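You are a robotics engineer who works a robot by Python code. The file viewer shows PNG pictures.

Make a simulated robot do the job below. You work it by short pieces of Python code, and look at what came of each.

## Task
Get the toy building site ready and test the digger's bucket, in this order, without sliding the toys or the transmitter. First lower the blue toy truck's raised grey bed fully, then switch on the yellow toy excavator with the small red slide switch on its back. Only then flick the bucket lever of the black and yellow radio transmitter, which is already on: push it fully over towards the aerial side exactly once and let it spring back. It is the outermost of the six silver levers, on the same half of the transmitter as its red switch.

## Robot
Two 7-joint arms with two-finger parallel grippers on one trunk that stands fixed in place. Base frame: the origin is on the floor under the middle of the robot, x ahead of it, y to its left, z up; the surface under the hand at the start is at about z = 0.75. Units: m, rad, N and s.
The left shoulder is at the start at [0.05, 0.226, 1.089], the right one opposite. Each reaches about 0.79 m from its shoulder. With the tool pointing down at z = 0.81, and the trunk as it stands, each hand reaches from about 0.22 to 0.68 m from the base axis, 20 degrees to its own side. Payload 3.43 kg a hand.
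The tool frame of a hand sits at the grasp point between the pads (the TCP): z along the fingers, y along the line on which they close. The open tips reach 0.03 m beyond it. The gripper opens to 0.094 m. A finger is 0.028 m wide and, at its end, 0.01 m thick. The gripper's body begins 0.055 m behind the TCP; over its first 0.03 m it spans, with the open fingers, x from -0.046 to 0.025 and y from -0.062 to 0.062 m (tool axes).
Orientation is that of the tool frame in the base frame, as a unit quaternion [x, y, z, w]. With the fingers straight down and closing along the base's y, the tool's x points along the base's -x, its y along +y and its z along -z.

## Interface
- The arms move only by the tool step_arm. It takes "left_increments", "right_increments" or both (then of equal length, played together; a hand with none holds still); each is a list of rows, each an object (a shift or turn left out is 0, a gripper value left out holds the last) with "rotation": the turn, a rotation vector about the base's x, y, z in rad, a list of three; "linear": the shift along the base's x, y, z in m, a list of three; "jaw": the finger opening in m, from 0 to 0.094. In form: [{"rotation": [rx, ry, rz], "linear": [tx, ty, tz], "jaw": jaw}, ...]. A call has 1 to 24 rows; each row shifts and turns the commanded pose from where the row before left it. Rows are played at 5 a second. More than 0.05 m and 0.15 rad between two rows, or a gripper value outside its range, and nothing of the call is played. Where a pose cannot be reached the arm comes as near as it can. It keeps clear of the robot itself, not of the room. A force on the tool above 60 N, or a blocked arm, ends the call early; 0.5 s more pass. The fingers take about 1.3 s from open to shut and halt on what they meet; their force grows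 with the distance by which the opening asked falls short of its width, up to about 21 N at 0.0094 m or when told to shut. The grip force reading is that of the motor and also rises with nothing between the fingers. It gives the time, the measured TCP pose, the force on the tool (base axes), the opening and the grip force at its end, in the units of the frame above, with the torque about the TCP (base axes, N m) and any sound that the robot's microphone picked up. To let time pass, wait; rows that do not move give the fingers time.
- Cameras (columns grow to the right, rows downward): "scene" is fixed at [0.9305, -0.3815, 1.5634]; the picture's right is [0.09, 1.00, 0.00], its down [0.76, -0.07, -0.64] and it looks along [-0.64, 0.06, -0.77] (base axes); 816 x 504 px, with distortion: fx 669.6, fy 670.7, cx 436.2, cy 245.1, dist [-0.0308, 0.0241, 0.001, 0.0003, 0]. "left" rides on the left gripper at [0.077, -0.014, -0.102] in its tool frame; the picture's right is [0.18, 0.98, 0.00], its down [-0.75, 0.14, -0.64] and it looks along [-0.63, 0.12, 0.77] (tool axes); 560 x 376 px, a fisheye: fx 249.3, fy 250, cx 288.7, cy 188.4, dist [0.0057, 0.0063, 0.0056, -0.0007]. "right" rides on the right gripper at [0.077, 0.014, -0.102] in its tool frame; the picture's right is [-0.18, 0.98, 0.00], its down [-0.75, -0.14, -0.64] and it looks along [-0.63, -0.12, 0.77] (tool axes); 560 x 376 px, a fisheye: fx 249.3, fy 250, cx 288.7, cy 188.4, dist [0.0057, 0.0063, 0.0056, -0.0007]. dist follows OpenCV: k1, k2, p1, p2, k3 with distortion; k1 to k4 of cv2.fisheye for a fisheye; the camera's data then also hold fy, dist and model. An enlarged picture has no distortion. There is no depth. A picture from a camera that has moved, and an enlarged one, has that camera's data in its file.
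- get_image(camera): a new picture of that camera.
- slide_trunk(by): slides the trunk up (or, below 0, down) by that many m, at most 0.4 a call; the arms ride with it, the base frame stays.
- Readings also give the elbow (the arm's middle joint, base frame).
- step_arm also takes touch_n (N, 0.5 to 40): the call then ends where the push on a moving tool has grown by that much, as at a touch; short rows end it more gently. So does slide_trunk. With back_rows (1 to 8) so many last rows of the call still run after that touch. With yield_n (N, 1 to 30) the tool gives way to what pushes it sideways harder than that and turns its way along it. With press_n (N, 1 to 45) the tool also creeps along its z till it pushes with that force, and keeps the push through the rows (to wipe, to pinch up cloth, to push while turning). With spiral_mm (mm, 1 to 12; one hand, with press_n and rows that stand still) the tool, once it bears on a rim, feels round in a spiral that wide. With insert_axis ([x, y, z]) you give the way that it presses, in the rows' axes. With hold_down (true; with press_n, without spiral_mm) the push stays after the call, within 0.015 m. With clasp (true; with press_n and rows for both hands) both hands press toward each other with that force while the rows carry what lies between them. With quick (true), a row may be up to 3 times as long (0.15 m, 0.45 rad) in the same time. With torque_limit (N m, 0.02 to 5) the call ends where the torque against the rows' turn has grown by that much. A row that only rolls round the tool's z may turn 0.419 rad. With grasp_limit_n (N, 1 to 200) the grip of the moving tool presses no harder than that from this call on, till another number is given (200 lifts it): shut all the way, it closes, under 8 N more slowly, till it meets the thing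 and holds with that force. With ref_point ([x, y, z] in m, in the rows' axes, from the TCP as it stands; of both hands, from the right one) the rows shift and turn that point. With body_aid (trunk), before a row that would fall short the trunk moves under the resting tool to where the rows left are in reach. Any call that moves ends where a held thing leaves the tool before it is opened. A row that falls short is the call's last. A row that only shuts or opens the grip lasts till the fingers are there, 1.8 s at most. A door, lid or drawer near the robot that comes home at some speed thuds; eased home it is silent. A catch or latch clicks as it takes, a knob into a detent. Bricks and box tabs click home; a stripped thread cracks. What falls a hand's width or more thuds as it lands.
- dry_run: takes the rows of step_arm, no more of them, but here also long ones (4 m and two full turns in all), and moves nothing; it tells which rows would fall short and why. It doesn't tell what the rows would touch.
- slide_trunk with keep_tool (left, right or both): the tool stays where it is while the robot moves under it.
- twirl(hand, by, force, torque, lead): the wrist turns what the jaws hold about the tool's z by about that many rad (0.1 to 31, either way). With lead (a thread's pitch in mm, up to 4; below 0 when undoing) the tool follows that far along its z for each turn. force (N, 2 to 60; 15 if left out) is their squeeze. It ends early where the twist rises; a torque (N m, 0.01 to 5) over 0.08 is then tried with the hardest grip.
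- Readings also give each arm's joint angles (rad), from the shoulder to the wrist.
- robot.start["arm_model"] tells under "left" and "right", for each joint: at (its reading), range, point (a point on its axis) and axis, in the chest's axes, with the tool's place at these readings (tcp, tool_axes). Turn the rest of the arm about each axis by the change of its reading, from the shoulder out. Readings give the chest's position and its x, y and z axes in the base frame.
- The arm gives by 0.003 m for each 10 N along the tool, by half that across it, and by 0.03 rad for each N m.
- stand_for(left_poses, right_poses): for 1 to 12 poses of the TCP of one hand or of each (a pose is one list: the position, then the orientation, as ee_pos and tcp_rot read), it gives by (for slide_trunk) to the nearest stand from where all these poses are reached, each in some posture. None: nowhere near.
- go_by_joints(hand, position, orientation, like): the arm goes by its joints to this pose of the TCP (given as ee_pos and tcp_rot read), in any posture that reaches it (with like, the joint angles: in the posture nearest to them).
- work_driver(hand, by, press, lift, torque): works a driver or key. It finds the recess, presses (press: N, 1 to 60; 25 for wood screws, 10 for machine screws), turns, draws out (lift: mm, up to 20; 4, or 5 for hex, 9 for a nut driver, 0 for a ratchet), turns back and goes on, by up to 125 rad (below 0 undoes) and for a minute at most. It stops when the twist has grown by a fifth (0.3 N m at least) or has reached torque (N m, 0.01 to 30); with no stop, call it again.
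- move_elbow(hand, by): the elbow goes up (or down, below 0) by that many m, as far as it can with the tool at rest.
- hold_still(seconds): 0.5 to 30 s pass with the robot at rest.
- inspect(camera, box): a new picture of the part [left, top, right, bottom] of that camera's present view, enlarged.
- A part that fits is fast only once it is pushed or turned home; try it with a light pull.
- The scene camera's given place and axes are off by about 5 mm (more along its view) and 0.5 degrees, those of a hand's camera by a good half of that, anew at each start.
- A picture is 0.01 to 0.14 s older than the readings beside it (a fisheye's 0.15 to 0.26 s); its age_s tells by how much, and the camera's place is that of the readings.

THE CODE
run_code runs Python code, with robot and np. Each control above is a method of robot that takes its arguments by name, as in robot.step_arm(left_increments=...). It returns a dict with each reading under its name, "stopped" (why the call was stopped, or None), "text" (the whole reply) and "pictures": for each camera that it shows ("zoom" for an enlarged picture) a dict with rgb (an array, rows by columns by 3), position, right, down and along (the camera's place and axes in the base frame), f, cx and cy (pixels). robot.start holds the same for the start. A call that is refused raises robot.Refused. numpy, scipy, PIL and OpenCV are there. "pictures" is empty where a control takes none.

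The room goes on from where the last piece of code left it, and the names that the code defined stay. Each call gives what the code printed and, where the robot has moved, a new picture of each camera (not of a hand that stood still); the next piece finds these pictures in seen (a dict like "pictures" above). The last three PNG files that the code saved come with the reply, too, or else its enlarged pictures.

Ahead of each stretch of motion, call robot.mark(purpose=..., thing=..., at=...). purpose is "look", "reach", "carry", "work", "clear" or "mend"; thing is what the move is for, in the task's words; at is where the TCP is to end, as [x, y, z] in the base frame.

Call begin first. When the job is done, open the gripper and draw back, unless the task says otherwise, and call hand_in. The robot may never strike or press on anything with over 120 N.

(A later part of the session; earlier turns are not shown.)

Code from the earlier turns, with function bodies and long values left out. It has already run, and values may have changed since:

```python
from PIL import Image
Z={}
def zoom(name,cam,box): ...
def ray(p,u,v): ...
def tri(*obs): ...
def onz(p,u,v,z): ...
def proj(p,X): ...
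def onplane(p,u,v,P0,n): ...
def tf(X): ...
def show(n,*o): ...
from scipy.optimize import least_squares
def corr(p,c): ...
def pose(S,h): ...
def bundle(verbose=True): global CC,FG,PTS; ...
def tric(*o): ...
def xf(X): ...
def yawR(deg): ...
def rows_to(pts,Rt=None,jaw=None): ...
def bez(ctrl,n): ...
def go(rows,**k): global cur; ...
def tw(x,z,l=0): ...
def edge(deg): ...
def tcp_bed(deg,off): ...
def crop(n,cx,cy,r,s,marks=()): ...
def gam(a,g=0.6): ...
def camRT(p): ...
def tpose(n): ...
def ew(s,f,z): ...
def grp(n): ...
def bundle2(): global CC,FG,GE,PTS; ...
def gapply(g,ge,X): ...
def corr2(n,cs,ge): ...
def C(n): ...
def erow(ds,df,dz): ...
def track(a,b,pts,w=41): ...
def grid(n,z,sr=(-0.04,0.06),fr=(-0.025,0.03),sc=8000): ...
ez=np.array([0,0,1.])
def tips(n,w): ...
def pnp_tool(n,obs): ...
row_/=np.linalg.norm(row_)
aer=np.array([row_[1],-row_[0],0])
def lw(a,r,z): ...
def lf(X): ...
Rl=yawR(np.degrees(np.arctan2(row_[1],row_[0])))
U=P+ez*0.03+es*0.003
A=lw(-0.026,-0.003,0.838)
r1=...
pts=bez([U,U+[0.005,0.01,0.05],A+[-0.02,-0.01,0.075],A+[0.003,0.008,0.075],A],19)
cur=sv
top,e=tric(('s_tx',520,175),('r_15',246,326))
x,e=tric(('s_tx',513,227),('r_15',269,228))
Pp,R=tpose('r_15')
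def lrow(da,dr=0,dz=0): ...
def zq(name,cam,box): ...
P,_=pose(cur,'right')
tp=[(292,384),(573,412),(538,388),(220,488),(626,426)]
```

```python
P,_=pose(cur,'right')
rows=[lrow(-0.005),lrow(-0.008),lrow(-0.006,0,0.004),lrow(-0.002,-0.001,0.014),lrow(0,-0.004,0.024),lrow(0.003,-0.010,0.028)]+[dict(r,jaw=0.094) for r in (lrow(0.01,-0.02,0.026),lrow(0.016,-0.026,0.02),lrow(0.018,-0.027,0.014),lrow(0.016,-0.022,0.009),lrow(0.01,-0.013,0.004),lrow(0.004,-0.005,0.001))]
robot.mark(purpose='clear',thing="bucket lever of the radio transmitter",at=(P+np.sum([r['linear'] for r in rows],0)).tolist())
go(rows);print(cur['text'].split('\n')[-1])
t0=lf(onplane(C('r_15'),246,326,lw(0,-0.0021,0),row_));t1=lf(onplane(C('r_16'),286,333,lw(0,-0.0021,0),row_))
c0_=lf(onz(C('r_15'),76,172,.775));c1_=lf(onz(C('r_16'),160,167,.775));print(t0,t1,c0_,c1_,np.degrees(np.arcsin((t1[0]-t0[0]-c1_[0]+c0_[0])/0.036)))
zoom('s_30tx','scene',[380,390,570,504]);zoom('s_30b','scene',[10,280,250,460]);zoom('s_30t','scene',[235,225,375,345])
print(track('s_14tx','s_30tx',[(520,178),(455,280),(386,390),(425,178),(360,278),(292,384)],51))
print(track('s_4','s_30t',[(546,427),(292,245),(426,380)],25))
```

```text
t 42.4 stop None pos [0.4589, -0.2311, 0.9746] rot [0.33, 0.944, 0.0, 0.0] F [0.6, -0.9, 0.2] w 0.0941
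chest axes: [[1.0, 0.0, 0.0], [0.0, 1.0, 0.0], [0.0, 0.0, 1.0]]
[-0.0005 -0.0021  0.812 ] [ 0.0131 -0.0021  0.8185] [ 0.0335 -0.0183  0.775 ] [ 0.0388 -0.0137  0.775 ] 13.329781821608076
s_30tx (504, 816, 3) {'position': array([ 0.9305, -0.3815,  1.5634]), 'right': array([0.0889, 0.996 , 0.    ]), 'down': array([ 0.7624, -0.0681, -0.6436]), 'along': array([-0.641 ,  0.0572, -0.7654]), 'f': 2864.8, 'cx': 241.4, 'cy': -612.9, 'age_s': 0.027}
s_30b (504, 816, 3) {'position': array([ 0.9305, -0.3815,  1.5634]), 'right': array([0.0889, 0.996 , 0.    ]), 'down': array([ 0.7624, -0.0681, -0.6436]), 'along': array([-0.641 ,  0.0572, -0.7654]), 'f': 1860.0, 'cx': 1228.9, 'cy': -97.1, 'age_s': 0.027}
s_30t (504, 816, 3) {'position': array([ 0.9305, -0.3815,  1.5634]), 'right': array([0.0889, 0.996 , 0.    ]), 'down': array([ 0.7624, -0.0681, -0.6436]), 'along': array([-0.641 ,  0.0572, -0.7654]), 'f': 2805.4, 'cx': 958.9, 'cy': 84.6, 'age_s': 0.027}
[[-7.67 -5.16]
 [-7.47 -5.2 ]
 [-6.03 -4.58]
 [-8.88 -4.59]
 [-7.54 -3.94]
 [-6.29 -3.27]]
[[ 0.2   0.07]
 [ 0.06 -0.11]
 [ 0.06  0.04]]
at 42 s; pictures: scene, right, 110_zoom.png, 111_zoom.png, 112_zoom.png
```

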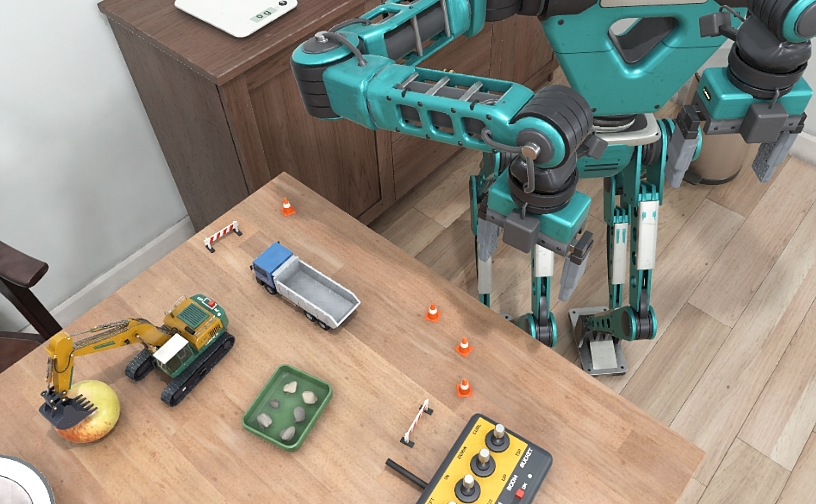

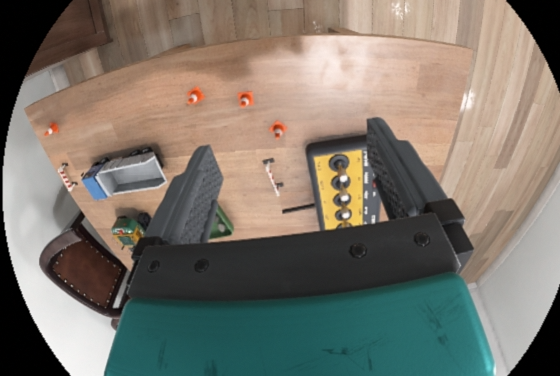

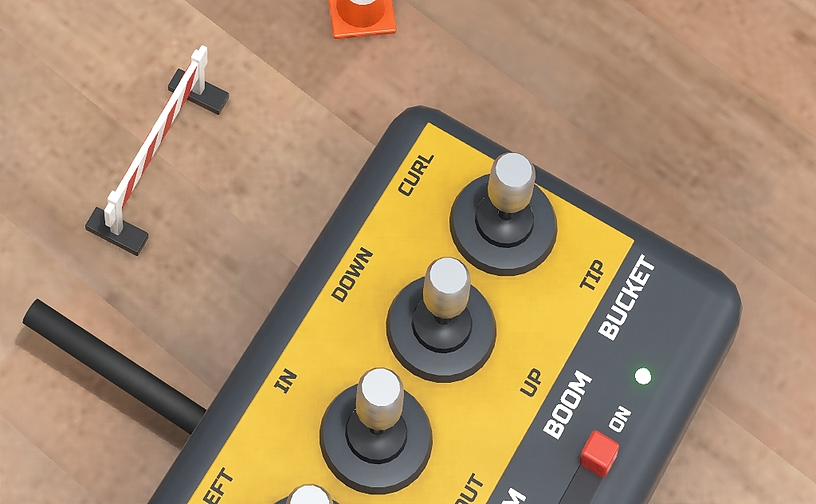

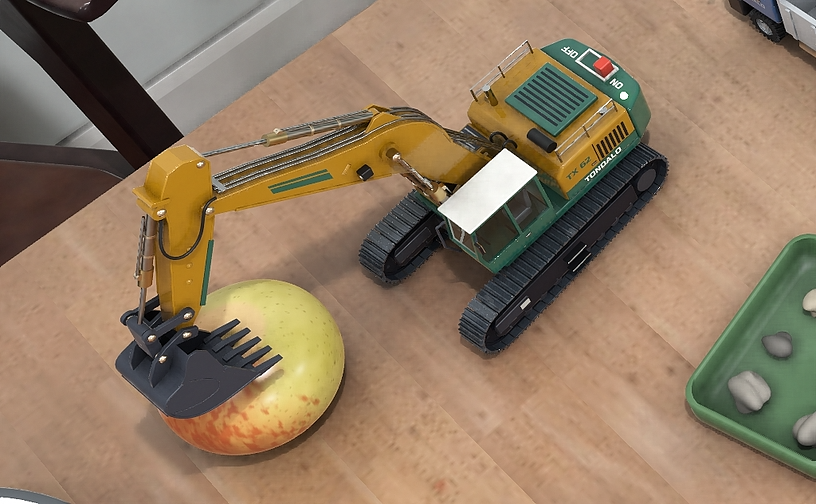

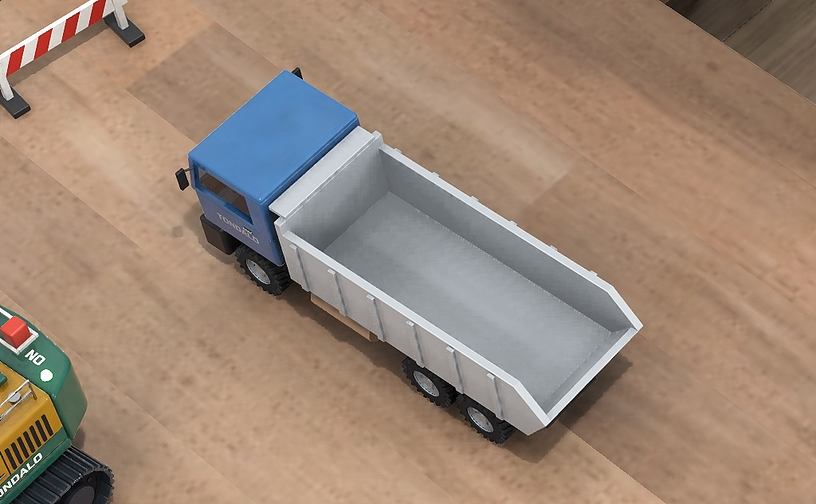

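```python
feat={'yc':((438,127),(76,172),(160,167)),'yc2':((643,247),(429,107),(542,90)),'curl':((424,179),(131,243),(216,241)),'tip':((599,282),None,(523,185)),'up':((538,389),None,(545,343)),'down':((360,279),(191,380),(270,384))}
def pnp(n,idx):
    W=[onz(C('s_tx'),*v[0],0.7808) for v in feat.values() if v[idx]];uv=[v[idx] for v in feat.values() if v[idx]]
    p0=C(n)
    s=least_squares(lambda c:np.concatenate([proj(corr(p0,c),w)-q for w,q in zip(W,uv)]+[c[:3]/0.01]),np.zeros(6),x_scale=0.001,loss='soft_l1');print(s.x.round(4),np.abs(s.fun).max().round(1));return corr(p0,s.x)
p15=pnp('r_15',1);p16=pnp('r_16',2)
print(lf(onplane(p15,246,326,lw(0,0,0),row_)),lf(onplane(p16,286,333,lw(0,0,0),row_)))
ims=[]
for deg in (15,20,25):
    a=np.radians(deg);ax=np.sin(a)*aer+np.cos(a)*ez;b=np.cos(a)*aer-np.sin(a)*ez
    mk=[proj(p16,lw(0,0,0.781)+ax*0.0361+0.0052*(np.cos(t)*b+np.sin(t)*row_)) for t in np.linspace(0,6.28,20)]
    ims.append(crop('r_16',310,280,90,2.5,mk))
Image.fromarray(np.hstack(ims)).save('lv.png')
```

```text
[ 0.0031  0.0033 -0.0049 -0.0003  0.0055 -0.002 ] 0.8
[-0.0039 -0.0054  0.004   0.0032 -0.0011  0.0019] 1.7
[-0.0004 -0.      0.8177] [0.0113 0.0001 0.8153]
at 42 s; pictures: lv.png
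```

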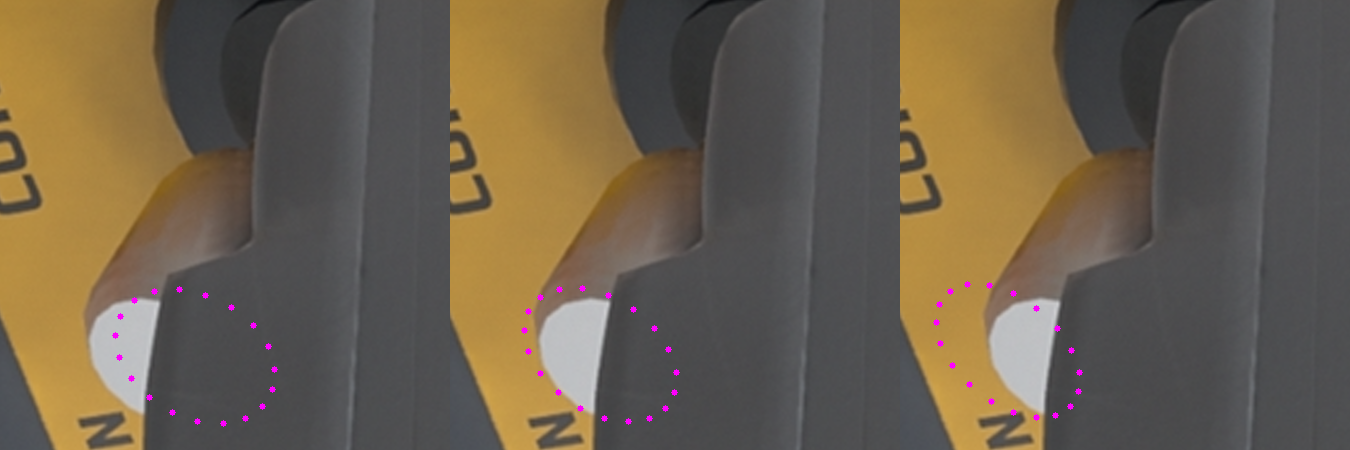

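Request:
hand_in()

```text
Handed in.
```

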